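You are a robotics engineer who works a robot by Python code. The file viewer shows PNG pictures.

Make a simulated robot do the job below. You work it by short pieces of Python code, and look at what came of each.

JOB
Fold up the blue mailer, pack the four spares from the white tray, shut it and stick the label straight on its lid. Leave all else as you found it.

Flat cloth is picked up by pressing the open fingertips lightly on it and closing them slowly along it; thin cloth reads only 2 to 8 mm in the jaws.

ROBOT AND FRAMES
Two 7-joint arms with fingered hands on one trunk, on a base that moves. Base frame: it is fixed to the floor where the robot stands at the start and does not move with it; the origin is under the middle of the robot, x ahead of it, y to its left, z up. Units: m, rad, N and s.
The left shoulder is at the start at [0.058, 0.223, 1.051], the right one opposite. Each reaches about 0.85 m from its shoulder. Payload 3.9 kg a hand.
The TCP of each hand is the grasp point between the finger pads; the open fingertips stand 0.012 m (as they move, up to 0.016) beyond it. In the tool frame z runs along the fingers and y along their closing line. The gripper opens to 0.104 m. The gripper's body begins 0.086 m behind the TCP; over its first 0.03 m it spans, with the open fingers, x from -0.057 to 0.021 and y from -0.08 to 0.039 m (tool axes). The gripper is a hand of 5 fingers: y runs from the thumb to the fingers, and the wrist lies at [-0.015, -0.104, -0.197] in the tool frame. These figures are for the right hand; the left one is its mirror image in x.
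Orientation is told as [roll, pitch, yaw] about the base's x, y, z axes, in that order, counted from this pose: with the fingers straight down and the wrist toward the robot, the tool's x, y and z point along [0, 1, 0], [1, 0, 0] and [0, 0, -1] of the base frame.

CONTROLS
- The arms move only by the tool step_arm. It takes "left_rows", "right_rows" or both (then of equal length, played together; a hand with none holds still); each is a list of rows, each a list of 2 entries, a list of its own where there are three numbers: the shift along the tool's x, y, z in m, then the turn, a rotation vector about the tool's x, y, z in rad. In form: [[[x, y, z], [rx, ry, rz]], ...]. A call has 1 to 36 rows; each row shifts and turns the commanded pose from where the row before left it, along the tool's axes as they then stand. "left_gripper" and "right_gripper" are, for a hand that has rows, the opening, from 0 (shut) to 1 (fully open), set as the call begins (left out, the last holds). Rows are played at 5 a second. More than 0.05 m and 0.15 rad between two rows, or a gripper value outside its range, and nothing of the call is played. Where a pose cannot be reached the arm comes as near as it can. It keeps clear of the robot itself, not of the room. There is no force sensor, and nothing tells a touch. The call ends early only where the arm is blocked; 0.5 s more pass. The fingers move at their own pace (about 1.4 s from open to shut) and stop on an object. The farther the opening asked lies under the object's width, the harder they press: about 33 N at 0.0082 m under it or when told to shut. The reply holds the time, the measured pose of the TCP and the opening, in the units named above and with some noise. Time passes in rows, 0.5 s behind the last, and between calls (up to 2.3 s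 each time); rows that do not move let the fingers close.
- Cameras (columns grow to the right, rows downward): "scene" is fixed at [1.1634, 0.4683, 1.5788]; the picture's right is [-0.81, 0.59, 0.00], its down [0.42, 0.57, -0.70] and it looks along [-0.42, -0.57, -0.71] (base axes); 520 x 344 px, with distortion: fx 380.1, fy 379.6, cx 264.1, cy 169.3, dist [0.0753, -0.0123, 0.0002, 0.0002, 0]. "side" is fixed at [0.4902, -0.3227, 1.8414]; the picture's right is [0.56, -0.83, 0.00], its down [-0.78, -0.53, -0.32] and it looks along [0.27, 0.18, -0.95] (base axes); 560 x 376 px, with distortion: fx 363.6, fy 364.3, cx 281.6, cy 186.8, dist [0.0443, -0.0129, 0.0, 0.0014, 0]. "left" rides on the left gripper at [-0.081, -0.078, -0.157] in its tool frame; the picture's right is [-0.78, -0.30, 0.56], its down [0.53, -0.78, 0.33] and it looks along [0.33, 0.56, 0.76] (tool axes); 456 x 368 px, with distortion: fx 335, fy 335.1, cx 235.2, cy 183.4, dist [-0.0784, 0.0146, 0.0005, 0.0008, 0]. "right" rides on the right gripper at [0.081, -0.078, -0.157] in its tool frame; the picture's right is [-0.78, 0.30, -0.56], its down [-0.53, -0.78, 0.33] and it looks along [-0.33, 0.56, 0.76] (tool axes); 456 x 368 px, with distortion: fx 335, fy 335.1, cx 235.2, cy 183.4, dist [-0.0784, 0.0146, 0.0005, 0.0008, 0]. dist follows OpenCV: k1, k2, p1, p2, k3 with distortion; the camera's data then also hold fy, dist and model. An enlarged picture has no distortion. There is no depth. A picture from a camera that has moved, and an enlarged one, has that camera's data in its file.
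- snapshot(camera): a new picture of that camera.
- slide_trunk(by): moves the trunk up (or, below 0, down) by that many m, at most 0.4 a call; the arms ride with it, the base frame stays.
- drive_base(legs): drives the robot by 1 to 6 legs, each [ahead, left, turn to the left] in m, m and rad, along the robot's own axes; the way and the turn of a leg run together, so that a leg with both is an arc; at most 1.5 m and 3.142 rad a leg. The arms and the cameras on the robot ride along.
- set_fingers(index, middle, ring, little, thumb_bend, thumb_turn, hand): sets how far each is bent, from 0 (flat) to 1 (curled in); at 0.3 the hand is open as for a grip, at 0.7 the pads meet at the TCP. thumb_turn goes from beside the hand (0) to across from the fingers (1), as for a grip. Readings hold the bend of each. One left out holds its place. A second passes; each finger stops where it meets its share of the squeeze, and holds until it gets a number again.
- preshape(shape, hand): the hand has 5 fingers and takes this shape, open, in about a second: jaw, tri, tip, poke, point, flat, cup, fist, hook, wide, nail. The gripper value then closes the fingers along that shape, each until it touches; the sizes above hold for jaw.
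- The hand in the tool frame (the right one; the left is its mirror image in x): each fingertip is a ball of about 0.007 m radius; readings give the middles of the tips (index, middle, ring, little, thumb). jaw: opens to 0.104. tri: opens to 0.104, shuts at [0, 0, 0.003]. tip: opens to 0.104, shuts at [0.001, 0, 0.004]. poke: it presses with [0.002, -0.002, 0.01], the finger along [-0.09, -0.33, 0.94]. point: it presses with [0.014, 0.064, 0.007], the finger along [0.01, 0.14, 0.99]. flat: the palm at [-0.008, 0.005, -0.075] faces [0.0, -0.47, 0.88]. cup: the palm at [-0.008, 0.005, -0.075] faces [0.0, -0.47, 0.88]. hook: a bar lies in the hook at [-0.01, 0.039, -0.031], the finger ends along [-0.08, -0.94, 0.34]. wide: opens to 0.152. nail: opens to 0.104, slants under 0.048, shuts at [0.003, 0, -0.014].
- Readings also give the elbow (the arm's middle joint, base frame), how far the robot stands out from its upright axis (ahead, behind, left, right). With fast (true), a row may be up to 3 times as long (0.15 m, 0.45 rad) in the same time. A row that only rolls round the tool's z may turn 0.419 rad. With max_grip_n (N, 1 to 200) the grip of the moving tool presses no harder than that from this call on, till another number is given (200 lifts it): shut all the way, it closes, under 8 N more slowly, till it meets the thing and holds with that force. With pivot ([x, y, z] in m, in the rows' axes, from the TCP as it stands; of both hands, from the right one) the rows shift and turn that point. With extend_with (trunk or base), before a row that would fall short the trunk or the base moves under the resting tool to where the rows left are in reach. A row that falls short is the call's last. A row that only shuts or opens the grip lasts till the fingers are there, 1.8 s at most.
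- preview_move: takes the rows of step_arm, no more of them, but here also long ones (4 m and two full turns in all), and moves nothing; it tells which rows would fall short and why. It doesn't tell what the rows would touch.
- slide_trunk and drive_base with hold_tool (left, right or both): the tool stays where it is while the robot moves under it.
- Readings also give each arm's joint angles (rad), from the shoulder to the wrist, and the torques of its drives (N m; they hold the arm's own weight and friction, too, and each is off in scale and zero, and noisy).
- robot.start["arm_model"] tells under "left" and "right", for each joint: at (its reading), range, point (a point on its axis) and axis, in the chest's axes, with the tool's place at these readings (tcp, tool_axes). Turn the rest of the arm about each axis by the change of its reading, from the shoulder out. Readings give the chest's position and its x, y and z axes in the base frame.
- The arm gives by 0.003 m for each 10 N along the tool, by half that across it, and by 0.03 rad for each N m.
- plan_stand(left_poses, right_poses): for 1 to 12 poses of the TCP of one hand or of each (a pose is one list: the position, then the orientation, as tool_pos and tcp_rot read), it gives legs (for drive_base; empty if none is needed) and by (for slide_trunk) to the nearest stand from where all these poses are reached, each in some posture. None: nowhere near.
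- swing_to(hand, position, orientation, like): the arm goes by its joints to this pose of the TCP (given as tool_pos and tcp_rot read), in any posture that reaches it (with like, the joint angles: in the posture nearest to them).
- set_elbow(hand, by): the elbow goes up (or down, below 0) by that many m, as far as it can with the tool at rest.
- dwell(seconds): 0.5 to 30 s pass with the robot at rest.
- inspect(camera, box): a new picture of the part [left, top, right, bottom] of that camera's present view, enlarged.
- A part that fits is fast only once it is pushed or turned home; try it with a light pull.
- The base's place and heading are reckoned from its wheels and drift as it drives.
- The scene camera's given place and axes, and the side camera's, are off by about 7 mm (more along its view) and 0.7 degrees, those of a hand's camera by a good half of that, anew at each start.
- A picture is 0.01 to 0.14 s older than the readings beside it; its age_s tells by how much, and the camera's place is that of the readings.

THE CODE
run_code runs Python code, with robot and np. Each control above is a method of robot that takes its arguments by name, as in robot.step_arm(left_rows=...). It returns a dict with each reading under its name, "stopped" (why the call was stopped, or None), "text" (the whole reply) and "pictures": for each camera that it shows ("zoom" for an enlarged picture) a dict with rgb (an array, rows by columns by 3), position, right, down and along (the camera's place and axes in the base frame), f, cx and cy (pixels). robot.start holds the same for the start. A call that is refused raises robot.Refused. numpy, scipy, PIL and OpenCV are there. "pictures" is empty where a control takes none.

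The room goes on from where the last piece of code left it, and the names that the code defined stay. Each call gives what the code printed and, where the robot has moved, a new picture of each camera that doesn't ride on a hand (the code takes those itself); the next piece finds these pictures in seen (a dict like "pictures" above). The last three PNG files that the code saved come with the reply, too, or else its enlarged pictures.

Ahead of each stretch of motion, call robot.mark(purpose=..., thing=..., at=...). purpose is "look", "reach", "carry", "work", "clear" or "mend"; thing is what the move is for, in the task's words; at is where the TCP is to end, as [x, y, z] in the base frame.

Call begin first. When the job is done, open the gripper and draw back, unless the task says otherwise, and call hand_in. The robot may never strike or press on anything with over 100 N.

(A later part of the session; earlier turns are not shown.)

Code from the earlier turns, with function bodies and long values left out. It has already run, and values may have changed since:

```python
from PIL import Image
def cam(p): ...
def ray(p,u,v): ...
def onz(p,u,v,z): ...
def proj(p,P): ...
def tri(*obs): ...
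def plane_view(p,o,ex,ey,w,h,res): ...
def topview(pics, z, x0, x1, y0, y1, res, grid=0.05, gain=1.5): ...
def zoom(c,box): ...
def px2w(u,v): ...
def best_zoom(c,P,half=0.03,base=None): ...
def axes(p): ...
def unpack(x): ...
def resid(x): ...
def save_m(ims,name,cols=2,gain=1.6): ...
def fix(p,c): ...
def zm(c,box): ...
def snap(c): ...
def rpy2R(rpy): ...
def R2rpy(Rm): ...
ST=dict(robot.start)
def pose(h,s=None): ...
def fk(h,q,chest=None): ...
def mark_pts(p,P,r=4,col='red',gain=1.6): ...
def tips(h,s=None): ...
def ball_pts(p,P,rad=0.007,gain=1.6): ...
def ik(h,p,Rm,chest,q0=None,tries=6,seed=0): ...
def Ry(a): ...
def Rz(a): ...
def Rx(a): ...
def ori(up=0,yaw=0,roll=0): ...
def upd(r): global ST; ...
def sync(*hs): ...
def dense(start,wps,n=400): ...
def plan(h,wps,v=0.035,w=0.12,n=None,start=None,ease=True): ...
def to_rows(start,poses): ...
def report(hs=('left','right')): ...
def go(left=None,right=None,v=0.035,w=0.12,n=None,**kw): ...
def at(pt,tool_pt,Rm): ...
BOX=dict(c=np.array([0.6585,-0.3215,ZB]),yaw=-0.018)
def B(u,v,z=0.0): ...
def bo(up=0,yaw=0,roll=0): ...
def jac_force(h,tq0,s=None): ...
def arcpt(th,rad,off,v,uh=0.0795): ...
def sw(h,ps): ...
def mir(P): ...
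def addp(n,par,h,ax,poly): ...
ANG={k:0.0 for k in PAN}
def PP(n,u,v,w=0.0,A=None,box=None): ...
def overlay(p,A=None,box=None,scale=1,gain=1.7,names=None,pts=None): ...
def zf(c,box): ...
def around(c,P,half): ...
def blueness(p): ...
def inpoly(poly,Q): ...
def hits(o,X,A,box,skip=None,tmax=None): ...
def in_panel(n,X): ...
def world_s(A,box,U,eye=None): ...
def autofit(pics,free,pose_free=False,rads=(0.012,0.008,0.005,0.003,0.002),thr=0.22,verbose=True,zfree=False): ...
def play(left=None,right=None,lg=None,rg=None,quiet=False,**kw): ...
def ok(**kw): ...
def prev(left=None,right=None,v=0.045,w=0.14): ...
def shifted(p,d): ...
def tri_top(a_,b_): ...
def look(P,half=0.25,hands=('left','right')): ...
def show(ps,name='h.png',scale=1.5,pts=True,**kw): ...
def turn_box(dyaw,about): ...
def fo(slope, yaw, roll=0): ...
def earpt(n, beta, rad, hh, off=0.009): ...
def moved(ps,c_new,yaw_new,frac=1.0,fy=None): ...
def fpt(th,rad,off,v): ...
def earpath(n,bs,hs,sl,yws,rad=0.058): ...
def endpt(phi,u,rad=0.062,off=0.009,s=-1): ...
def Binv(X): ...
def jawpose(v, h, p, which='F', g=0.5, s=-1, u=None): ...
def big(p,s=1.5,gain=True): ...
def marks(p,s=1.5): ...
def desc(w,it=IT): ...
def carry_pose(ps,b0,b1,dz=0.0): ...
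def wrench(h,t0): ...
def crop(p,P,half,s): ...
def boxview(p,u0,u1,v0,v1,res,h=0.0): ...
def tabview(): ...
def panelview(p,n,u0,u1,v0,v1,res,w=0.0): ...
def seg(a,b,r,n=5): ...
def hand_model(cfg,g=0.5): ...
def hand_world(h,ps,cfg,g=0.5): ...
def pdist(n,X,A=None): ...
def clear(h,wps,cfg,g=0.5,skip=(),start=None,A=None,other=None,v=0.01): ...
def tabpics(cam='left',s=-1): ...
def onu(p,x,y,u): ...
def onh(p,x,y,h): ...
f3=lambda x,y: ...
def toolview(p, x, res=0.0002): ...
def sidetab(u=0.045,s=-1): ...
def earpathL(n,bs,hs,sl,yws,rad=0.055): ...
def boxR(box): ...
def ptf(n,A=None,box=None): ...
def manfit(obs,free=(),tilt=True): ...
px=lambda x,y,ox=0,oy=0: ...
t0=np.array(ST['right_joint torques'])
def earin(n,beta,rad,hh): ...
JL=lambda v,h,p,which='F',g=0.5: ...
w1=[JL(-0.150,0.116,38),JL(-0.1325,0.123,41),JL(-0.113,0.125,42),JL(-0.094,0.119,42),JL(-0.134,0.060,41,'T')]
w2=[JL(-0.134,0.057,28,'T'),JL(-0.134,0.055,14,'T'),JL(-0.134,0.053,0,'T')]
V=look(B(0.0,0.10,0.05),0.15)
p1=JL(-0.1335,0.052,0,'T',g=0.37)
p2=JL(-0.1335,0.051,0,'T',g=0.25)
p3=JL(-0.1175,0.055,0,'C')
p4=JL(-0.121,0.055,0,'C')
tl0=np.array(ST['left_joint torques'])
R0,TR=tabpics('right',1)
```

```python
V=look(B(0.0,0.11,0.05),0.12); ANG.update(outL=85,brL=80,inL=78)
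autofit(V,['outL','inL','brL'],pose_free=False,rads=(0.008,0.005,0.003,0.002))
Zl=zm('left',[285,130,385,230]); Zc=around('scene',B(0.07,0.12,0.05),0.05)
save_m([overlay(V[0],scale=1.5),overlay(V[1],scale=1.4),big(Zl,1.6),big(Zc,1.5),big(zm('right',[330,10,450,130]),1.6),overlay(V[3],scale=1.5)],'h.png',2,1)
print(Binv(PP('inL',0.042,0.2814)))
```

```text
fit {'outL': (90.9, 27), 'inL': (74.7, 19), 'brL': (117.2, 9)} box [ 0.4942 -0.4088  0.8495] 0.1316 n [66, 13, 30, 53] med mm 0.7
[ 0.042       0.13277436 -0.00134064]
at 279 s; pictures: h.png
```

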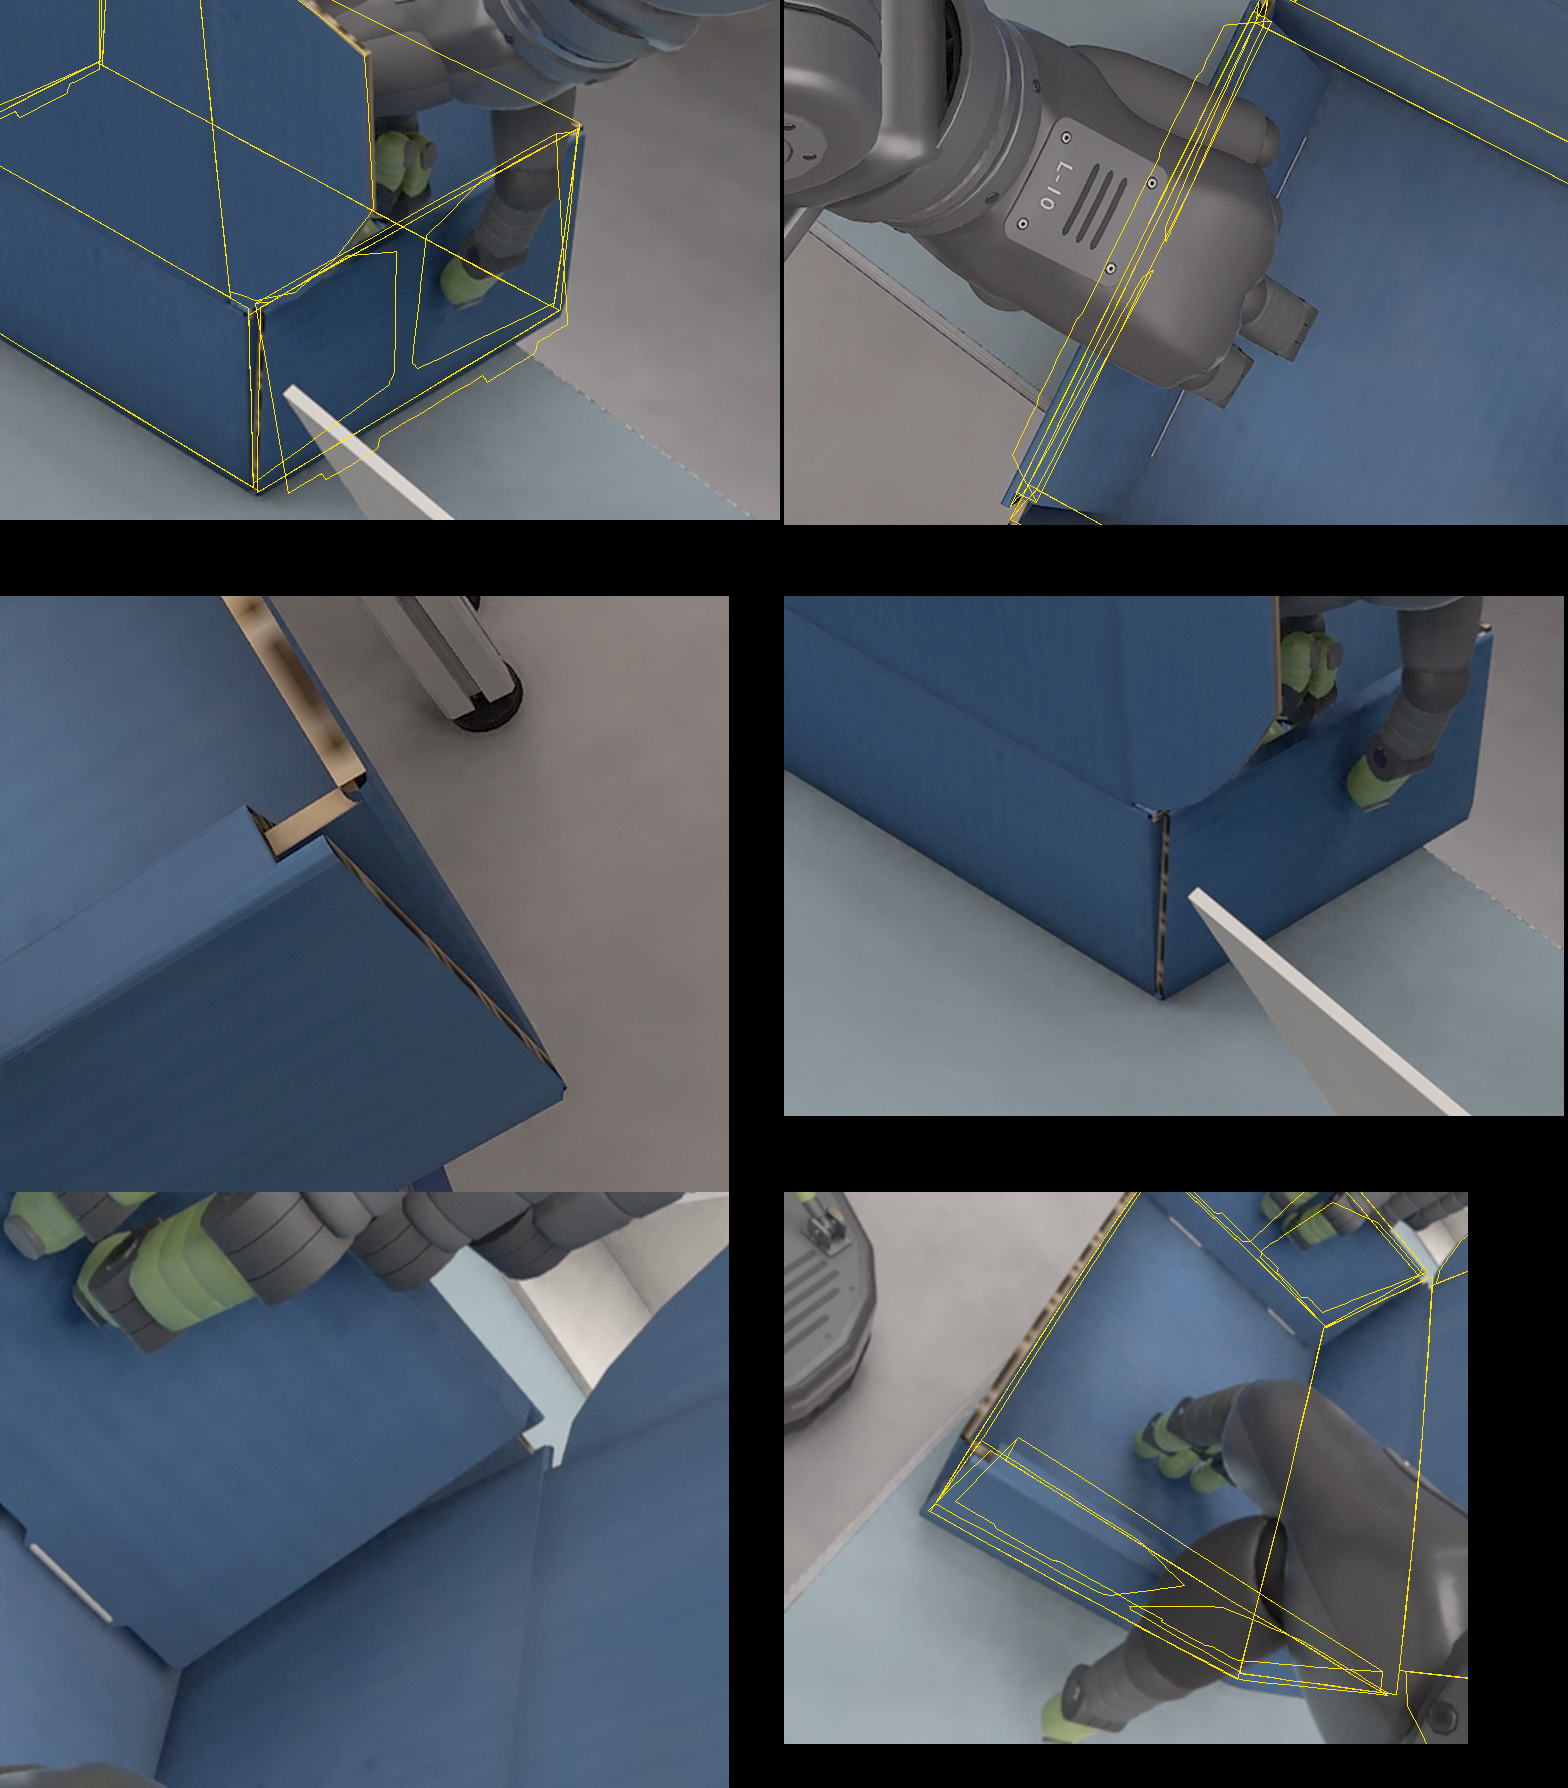

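```python
ANG.update(outL=88,brL=85,inL=85)
p5=JL(-0.130,0.053,0,'C')
r=go(left=[p5],v=0.004,lg=0.0,max_grip_n=40)
print(ST['left_fingertips'],ST['left_bend'],Binv(pose('left')[0]),wrench('left',tl0).round(1))
R0,TR=tabpics('right',1)
save_m([TR[0],big(R0,1.6),big(snap('left'),1.6),big(around('side',B(0,0.11,0.04),0.1),1.3)],'h.png',2,1)
```

```text
left tcp [ 0.4698 -0.2843  0.9042] err mm [ 0.6 -3.3  1.7] rot err [-0.011 -0.004  0.001] w 0.02 q [ 1.56  0.51 -1.69  1.42  1.94 -0.87 -0.68] elbow [0.28 0.05 1.15]
[[-0.009, 0.0194, 0.0034], [0.008, 0.0199, 0.0045], [0.0245, -0.0062, -0.062], [0.0354, -0.007, -0.067], [-0.001, -0.0088, 0.0]] [0.6, 0.6, 0.99, 1.0, 0.65, 1.0] [-0.00782232  0.12664205  0.0547    ] [ 0.   6.4 -4.6]
at 281 s; pictures: scene, side, h.png
```

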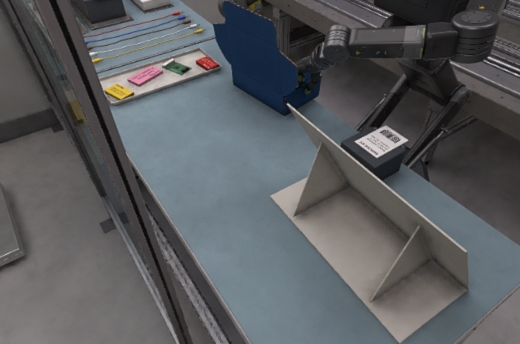

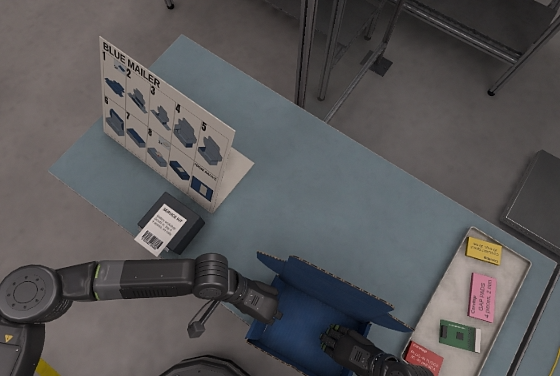

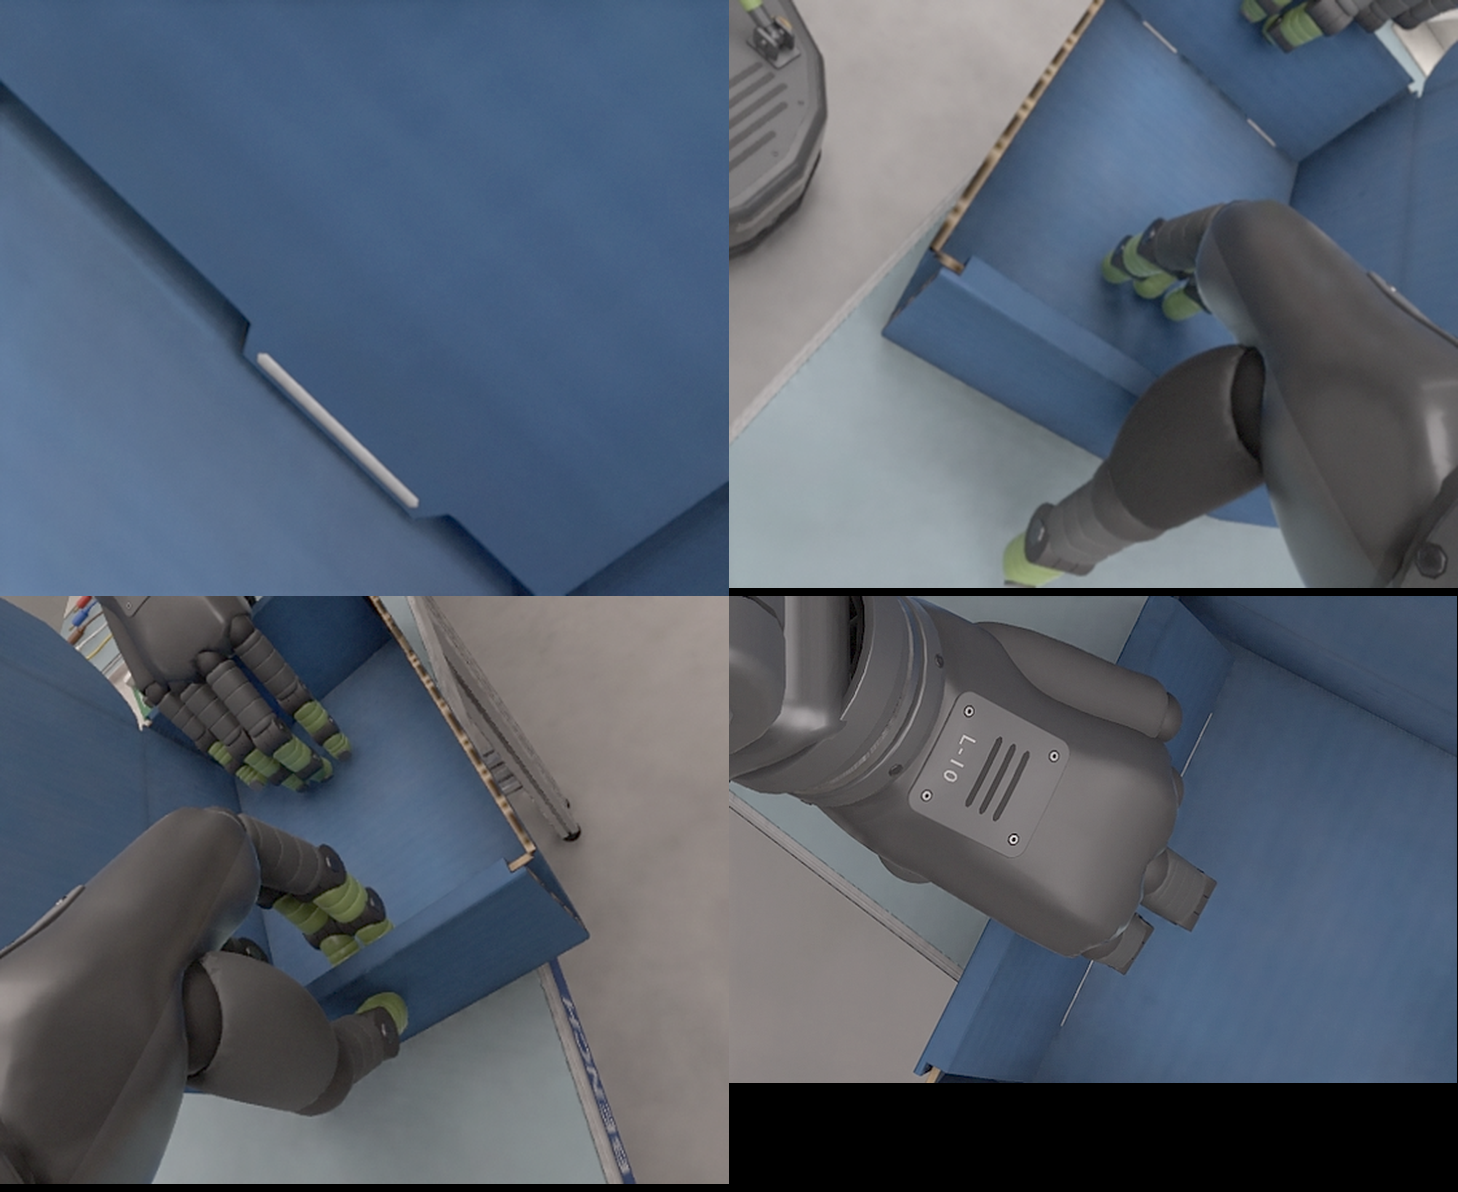

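```python
BOX['c']=BOX['c']+Rz(BOX['yaw'])@np.array([0,0.004,0])
print(Binv(pose('left')[0]))
p6=JL(-0.1215,0.0585,13,'C')
r=go(left=[p6],v=0.004,w=0.05,lg=0.0,max_grip_n=40)
print(ST['left_fingertips'],ST['left_bend'],Binv(pose('left')[0]),wrench('left',tl0).round(1))
R0,TR=tabpics('right',1)
save_m([TR[0],big(R0,1.6),big(snap('left'),1.6),big(around('side',B(0,0.11,0.04),0.1),1.3)],'h.png',2,1)
```

```text
[-0.00782232  0.12264205  0.0547    ]
left tcp [ 0.4687 -0.2838  0.9034] err mm [-1.1  1.7 -4.6] rot err [ 0.005 -0.     0.002] w 0.0168 q [ 1.44  0.6  -1.58  1.46  2.05 -0.76 -0.86] elbow [0.26 0.08 1.11]
[[-0.0073, 0.0154, 0.0033], [0.0104, 0.0171, 0.0035], [0.025, -0.0037, -0.0653], [0.0374, -0.0051, -0.0702], [0.0005, -0.0048, -0.0015]] [0.63, 0.63, 1.0, 1.0, 0.66, 1.0] [-0.00884721  0.12328206  0.0539    ] [0.3 0.7 5.5]
at 283 s; pictures: scene, side, h.png
```

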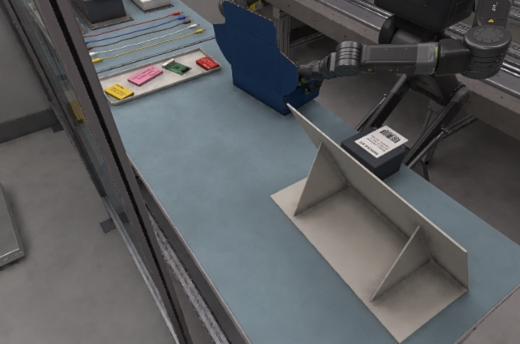

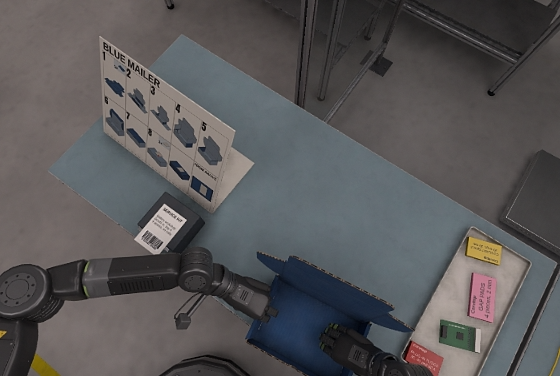

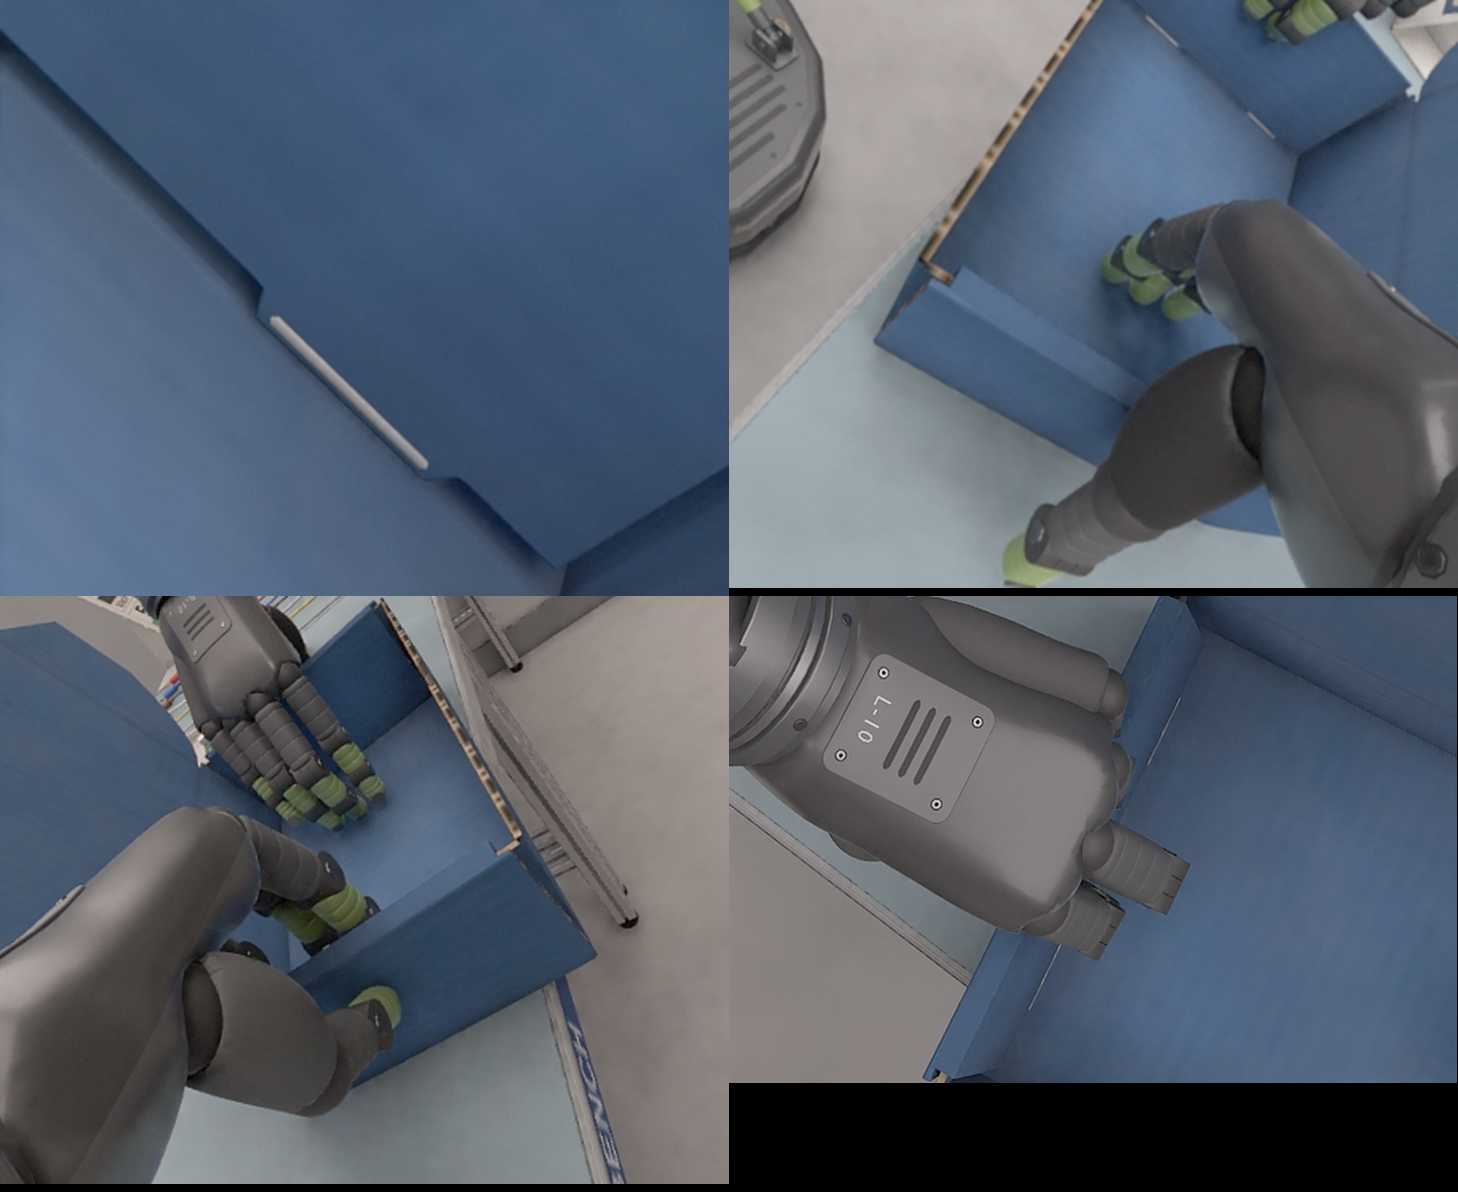

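```python
import inspect as _insp
report()
print(BOX, ANG)
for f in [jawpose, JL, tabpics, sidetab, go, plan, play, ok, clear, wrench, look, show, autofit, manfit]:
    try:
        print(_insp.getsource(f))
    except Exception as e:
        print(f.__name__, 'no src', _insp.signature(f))
```

```text
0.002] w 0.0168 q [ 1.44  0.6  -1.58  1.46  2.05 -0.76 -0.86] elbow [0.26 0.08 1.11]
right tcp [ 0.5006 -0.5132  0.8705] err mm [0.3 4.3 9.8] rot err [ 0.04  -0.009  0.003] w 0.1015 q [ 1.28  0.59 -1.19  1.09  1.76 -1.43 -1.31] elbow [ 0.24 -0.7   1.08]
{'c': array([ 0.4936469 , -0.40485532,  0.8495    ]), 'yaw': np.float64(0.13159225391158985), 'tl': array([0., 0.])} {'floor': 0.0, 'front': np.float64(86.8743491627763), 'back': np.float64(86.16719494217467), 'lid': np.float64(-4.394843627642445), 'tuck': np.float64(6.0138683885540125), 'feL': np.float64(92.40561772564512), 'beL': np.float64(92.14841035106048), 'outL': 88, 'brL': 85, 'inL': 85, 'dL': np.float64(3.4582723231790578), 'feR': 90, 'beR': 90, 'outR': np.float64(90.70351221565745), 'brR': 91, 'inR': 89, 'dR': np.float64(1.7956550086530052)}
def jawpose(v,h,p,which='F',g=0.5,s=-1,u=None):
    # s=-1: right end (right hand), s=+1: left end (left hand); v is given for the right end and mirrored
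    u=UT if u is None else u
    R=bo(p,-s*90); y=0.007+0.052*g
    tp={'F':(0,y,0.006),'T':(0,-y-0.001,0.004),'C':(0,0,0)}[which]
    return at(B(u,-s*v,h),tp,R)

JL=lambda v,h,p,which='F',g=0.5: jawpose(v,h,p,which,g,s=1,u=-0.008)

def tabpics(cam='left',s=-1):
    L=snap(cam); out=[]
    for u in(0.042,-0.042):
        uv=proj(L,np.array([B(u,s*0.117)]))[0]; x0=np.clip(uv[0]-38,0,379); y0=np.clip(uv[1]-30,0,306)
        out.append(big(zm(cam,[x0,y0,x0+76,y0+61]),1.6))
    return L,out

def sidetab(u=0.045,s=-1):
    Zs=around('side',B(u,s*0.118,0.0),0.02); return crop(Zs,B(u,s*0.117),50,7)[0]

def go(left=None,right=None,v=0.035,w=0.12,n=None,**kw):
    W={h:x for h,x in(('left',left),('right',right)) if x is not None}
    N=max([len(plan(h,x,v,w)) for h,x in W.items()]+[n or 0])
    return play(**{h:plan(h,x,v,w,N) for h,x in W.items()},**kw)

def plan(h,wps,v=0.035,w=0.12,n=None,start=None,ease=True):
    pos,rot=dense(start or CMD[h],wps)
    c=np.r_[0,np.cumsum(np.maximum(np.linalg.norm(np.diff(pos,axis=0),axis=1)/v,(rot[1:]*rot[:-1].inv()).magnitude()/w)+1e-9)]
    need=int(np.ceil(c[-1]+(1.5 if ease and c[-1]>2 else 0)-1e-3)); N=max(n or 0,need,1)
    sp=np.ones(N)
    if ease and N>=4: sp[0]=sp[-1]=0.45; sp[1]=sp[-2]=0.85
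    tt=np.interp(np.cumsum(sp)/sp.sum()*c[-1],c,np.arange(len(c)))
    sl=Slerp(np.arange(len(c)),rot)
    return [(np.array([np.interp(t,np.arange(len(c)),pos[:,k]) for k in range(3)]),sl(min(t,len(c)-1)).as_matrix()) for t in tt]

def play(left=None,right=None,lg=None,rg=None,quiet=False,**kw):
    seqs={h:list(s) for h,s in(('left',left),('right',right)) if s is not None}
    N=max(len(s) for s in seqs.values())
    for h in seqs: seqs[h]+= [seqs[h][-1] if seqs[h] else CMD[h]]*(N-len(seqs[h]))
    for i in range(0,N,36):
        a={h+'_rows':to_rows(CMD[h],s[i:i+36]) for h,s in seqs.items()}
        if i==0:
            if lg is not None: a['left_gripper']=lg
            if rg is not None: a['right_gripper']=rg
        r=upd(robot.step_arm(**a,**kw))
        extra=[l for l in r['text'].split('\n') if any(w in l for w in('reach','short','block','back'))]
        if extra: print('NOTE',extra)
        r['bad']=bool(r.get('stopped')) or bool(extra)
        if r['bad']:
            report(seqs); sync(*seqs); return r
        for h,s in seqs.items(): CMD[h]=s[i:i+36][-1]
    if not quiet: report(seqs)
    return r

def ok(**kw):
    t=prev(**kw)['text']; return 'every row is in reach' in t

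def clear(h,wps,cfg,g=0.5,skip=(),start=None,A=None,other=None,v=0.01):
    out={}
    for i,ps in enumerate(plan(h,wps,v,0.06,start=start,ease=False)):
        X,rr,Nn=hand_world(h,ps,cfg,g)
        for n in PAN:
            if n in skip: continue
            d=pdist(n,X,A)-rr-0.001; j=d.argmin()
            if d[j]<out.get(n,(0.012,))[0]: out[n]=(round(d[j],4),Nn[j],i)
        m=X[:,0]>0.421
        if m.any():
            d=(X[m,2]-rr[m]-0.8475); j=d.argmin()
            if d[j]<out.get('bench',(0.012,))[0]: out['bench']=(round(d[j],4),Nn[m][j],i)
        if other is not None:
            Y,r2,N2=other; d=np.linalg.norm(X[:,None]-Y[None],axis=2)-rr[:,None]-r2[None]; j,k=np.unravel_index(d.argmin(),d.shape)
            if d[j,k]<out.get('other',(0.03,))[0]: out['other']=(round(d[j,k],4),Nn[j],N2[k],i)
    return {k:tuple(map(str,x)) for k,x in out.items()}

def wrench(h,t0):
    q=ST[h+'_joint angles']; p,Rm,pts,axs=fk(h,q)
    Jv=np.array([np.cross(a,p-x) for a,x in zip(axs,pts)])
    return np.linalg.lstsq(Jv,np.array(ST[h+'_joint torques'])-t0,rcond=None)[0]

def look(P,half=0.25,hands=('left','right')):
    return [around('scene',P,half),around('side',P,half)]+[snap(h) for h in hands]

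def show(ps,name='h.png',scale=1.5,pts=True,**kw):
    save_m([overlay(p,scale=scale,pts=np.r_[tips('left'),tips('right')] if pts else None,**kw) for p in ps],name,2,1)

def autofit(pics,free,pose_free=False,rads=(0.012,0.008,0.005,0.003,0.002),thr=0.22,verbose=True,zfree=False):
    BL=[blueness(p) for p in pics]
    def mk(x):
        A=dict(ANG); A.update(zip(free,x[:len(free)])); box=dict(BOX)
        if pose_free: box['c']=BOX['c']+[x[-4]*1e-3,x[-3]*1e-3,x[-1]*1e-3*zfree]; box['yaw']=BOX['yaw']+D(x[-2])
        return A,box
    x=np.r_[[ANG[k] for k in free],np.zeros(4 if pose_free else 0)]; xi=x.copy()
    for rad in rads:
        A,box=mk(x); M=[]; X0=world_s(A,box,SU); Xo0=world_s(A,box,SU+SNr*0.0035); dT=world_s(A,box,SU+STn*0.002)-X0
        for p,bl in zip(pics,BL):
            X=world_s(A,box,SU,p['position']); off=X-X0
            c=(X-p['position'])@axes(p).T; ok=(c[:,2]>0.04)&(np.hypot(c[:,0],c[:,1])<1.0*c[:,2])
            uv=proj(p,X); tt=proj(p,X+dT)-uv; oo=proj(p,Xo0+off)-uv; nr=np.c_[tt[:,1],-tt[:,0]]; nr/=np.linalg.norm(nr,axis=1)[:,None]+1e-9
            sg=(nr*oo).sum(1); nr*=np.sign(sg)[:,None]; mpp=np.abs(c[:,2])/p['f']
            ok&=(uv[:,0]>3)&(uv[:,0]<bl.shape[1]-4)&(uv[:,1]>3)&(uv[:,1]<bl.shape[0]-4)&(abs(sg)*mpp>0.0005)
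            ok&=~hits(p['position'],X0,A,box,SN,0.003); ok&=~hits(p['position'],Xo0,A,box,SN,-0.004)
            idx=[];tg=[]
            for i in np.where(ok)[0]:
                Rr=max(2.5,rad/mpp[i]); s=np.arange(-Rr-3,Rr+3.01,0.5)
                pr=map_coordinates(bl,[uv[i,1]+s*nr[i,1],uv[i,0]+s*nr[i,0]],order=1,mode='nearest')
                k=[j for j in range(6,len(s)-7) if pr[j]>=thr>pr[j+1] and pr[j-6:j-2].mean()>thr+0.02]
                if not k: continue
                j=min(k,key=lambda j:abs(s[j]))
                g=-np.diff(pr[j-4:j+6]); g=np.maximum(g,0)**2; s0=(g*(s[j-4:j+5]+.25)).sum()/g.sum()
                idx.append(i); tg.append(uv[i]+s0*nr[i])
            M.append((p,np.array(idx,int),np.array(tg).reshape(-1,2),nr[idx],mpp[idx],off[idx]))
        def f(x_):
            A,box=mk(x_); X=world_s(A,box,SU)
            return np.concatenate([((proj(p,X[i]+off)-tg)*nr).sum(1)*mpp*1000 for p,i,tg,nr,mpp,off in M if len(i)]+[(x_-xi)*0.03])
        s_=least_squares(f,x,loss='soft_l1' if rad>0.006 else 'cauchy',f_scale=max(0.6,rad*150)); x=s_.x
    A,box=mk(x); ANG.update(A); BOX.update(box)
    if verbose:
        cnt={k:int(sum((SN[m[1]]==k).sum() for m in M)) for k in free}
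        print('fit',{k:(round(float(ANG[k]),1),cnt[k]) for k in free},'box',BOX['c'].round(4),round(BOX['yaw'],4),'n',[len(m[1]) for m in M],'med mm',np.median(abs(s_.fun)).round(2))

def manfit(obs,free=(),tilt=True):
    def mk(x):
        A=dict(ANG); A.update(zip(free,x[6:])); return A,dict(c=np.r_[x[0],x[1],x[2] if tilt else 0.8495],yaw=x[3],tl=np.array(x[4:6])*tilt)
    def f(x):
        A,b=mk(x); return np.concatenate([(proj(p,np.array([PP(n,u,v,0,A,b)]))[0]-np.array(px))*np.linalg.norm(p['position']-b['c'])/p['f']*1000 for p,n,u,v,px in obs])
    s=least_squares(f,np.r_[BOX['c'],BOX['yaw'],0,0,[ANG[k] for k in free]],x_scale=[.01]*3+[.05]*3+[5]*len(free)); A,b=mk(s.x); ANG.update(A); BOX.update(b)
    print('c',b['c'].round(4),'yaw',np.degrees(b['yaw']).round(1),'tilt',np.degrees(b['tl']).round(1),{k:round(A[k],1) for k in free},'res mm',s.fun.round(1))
at 283 s; pictures: none, as the robot has not moved
```

```python
L,TR=tabpics('right',1)
Zs=sidetab(0.045,1); Zf=sidetab(-0.045,1)
Sc=around('scene',B(0,0.1,0.03),0.12); Sd=around('side',B(0,0.1,0.03),0.12)
save_m([TR[0],TR[1],Zs,Zf,big(Sc,1),big(Sd,1),big(L,1.2),big(snap('left'),1.2)],'h.png',4,1)
print(wrench('left',tl0).round(1),wrench('right',t0).round(1))
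print([Binv(t).round(4) for t in tips('left')])
```

```text
[0.3 0.7 5.5] [  4.5  -3.3 -21.3]
[array([-0.0161,  0.1075,  0.0541]), array([0.0016, 0.1059, 0.0543]), array([0.016 , 0.1413, 0.1168]), array([0.0284, 0.1438, 0.1213]), array([-0.0084,  0.1283,  0.0543])]
at 284 s; pictures: none, as the robot has not moved
```

View h.png

```text
The path h.png is not an absolute path, it should start with `/`. Maybe you meant /h.png?
```

View /workdir/runs/start0/h.png

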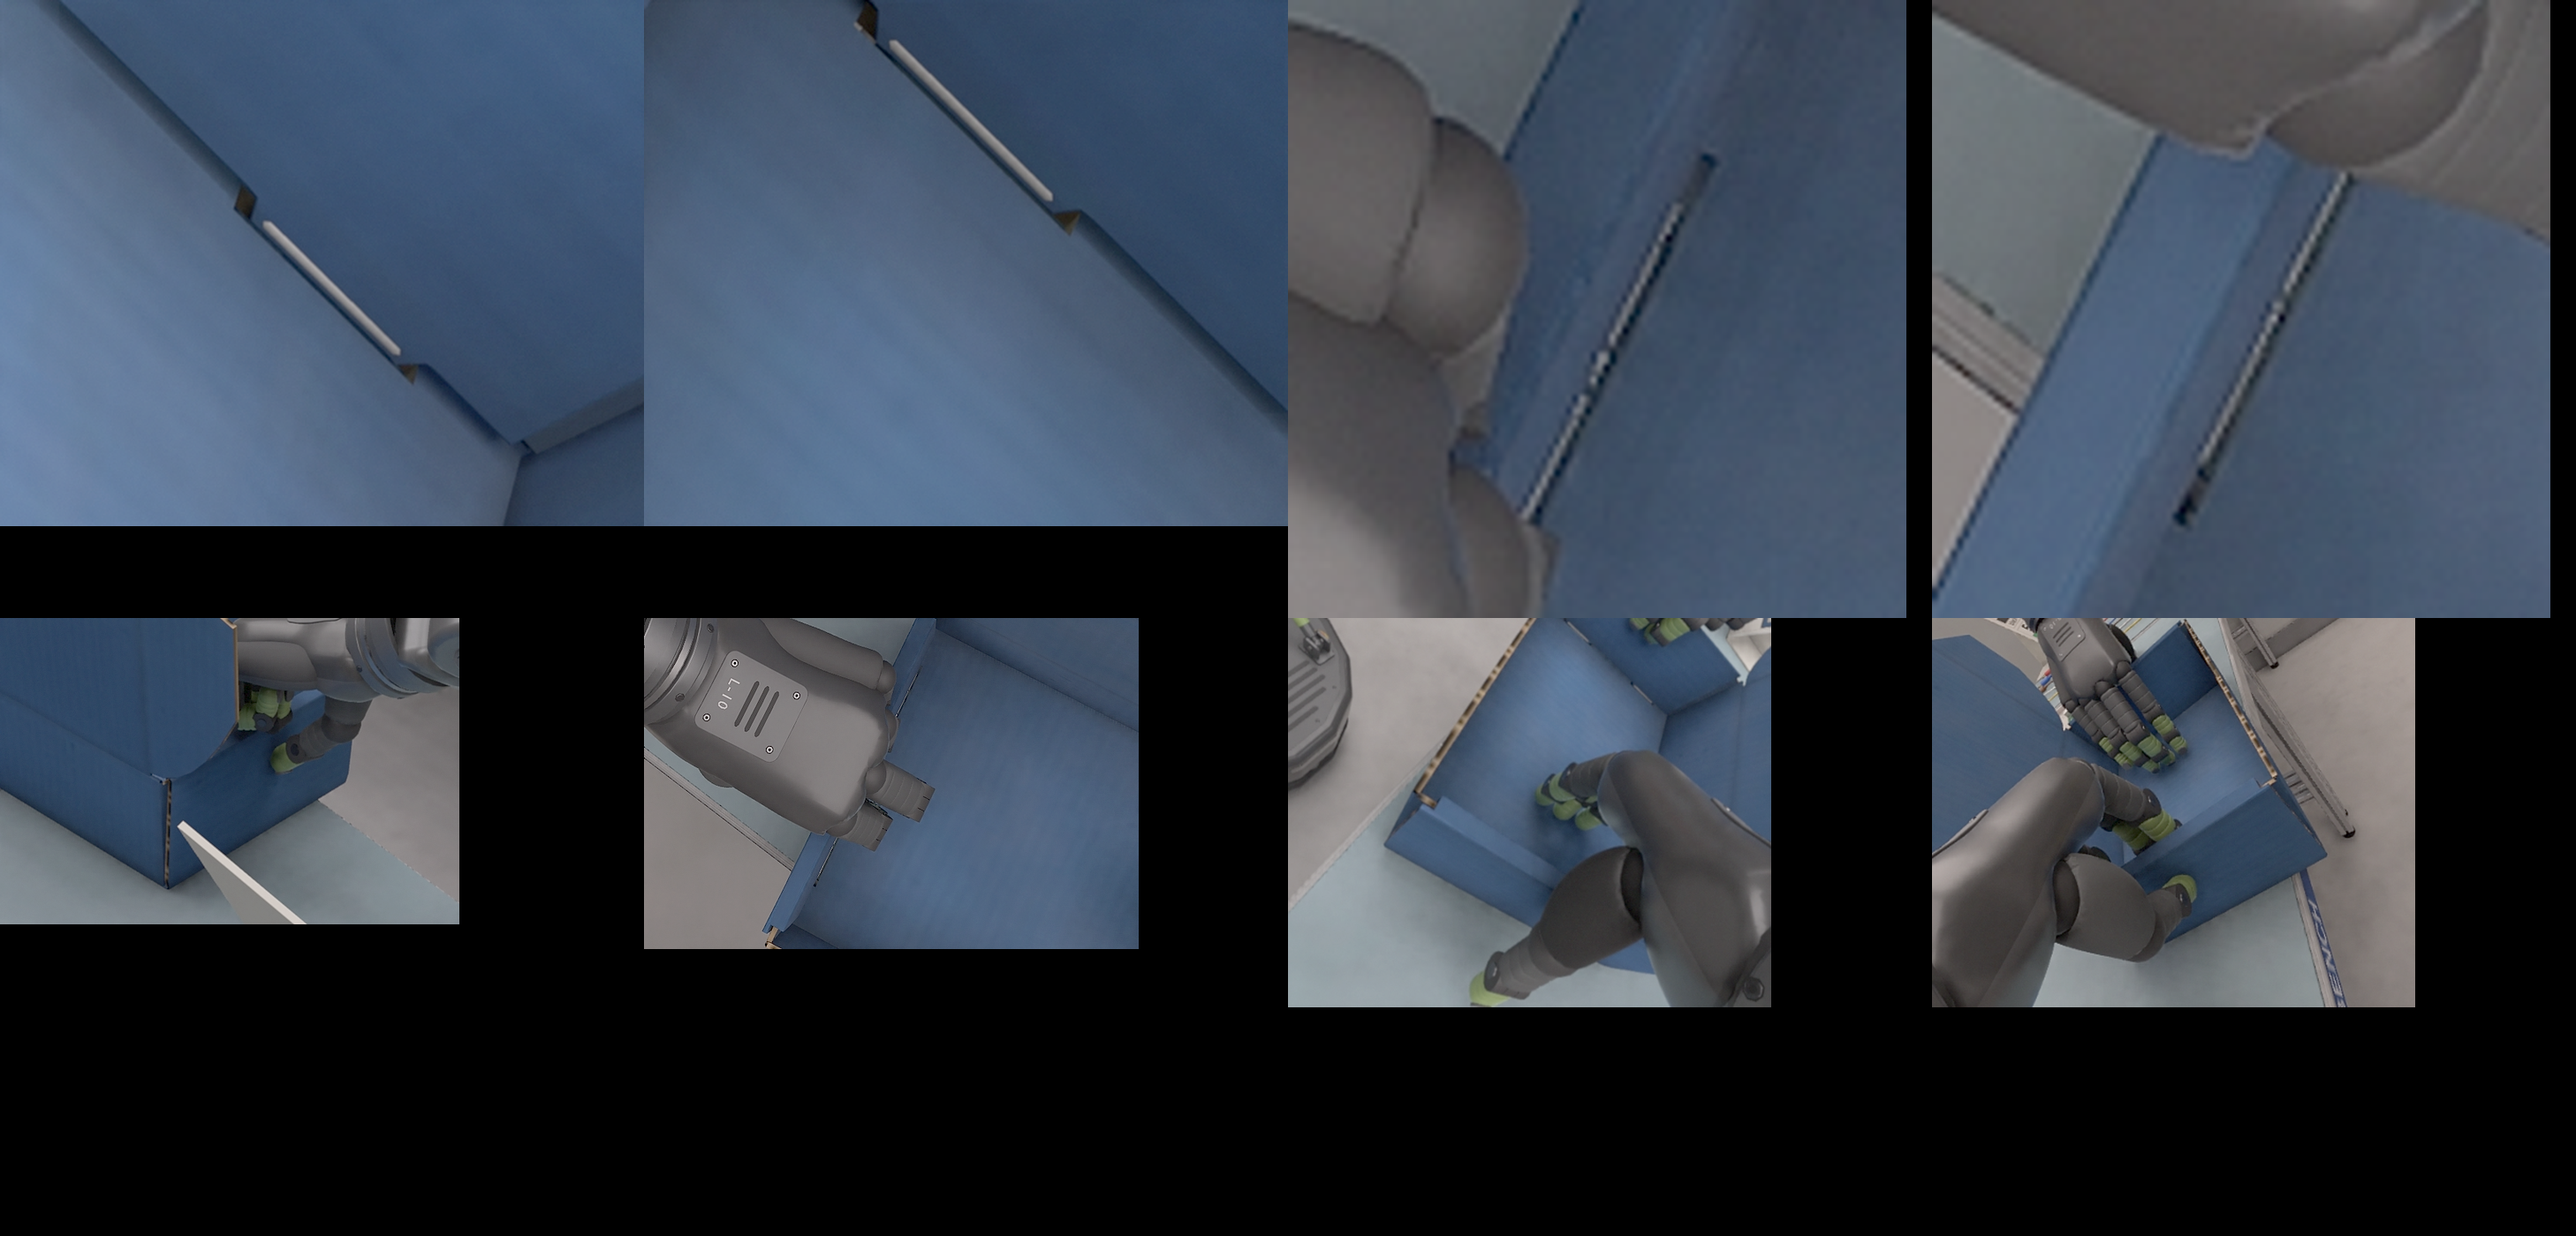

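```python
L=snap('right'); ims=[]
from PIL import ImageDraw
for u in (0.042,-0.042):
    uv=proj(L,np.array([B(u,0.117)]))[0]; x0=np.clip(uv[0]-38,0,379); y0=np.clip(uv[1]-30,0,306)
    Z=zm('right',[x0,y0,x0+76,y0+61]); im=Image.fromarray(big(Z,2)); d=ImageDraw.Draw(im)
    for v,c in((0.1235,'red'),(0.1165,'yellow'),(0.1065,'green')):
        q=proj(Z,np.array([B(u-0.03,v),B(u+0.03,v)]))*2; d.line([tuple(q[0]),tuple(q[1])],fill=c)
    ims.append(np.array(im))
save_m(ims,'h.png',2,1)
```

```text
at 284 s; pictures: h.png
```

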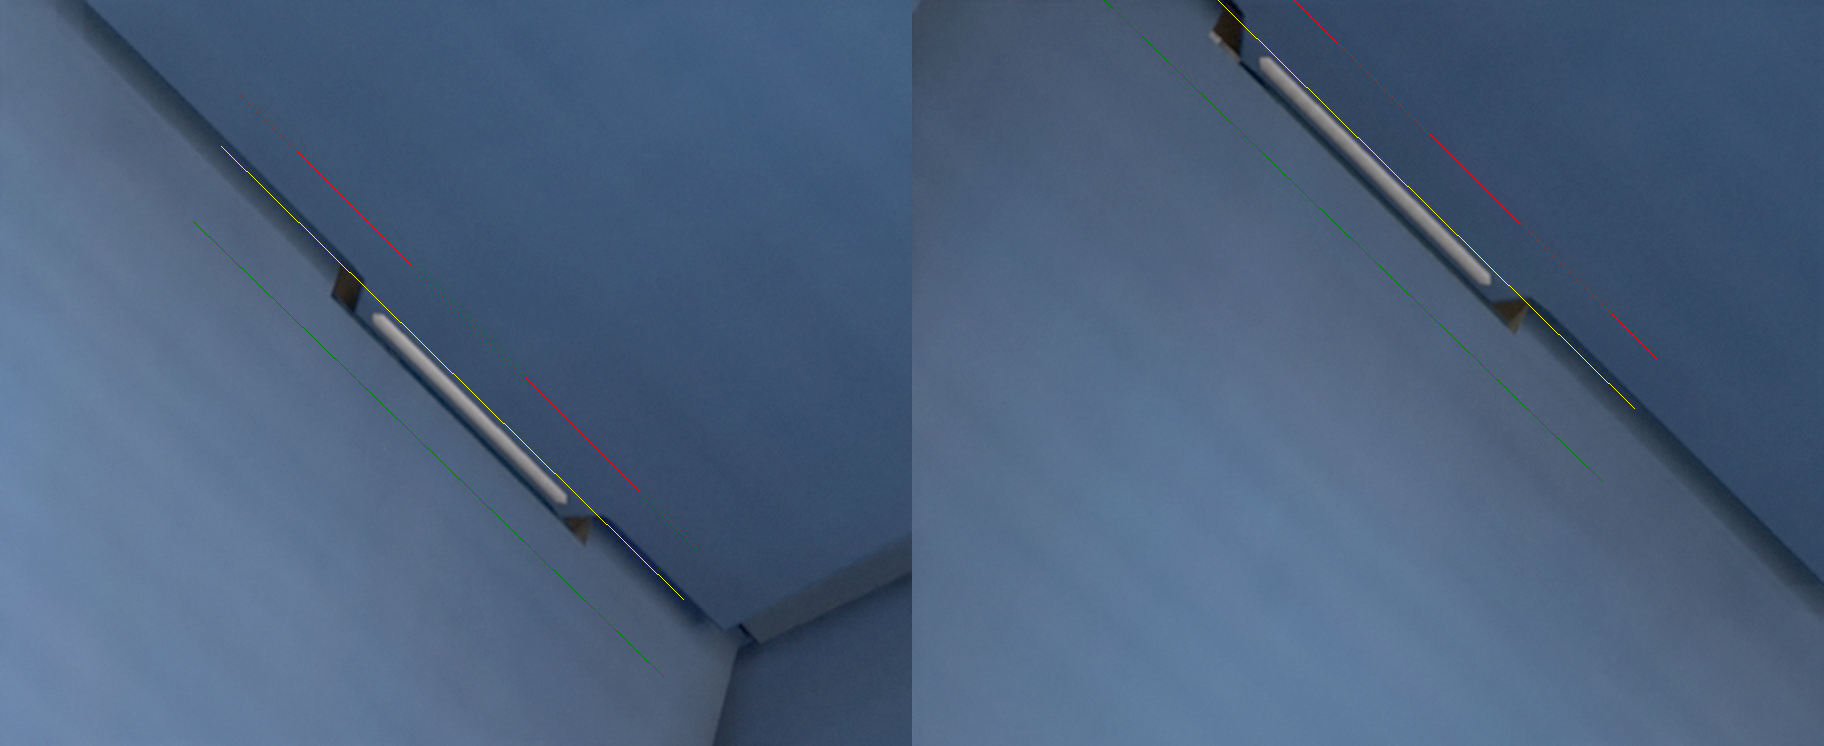

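View /workdir/runs/start0/h.png

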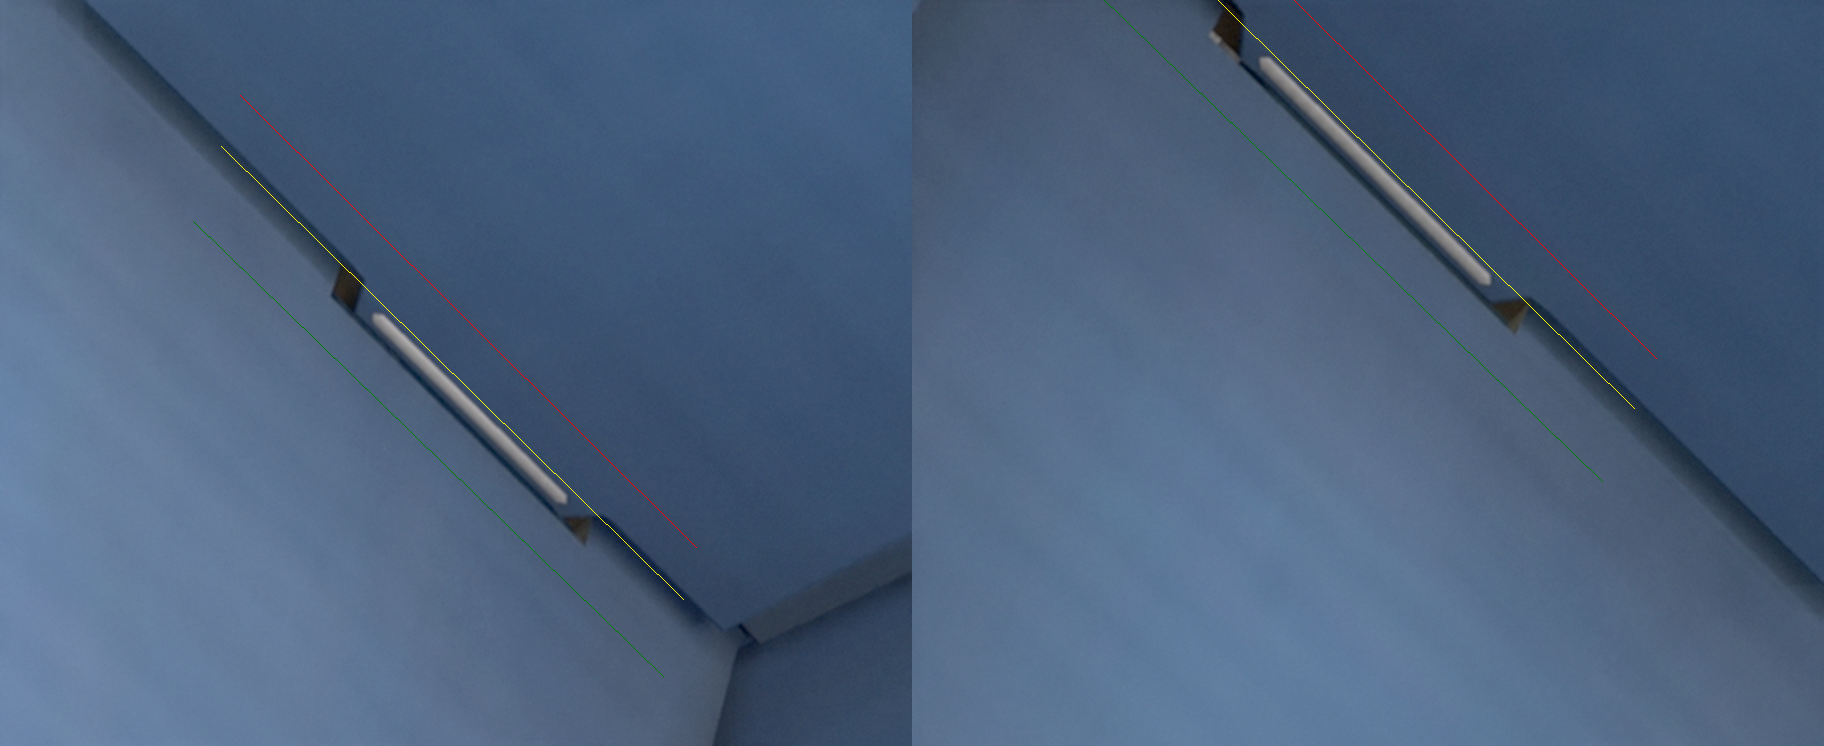

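```python
w=[JL(-0.1215,0.054,5,'C'),JL(-0.1215,0.048,0,'C')]
robot.mark(purpose='work',thing='blue mailer: press the left end tabs into their slots',at=list(w[-1][0]))
if ok(left=w): r=go(left=w,v=0.004,w=0.05)
print(wrench('left',tl0).round(1),wrench('right',t0).round(1)); print([Binv(t).round(4) for t in tips('left')])
L,TR=tabpics('right',1); save_m([TR[0],TR[1],big(L,1.4),big(snap('left'),1.4)],'h.png',2,1)
```

```text
preview(2): ['every row is in reach']
left tcp [ 0.4718 -0.285   0.9032] err mm [2.  0.5 5.7] rot err [-0.006 -0.006  0.004] w 0.0123 q [ 1.56  0.5  -1.69  1.41  1.93 -0.87 -0.67] elbow [0.28 0.05 1.15]
[  2.8  -3.6 -10.8] [  2.3  -4.6 -19.2]
[array([-0.016 ,  0.1093,  0.0516]), array([0.0056, 0.1087, 0.0516]), array([0.0187, 0.1259, 0.1191]), array([0.0311, 0.1274, 0.124 ]), array([-0.0074,  0.1275,  0.0541])]
at 285 s; pictures: scene, side, h.png
```

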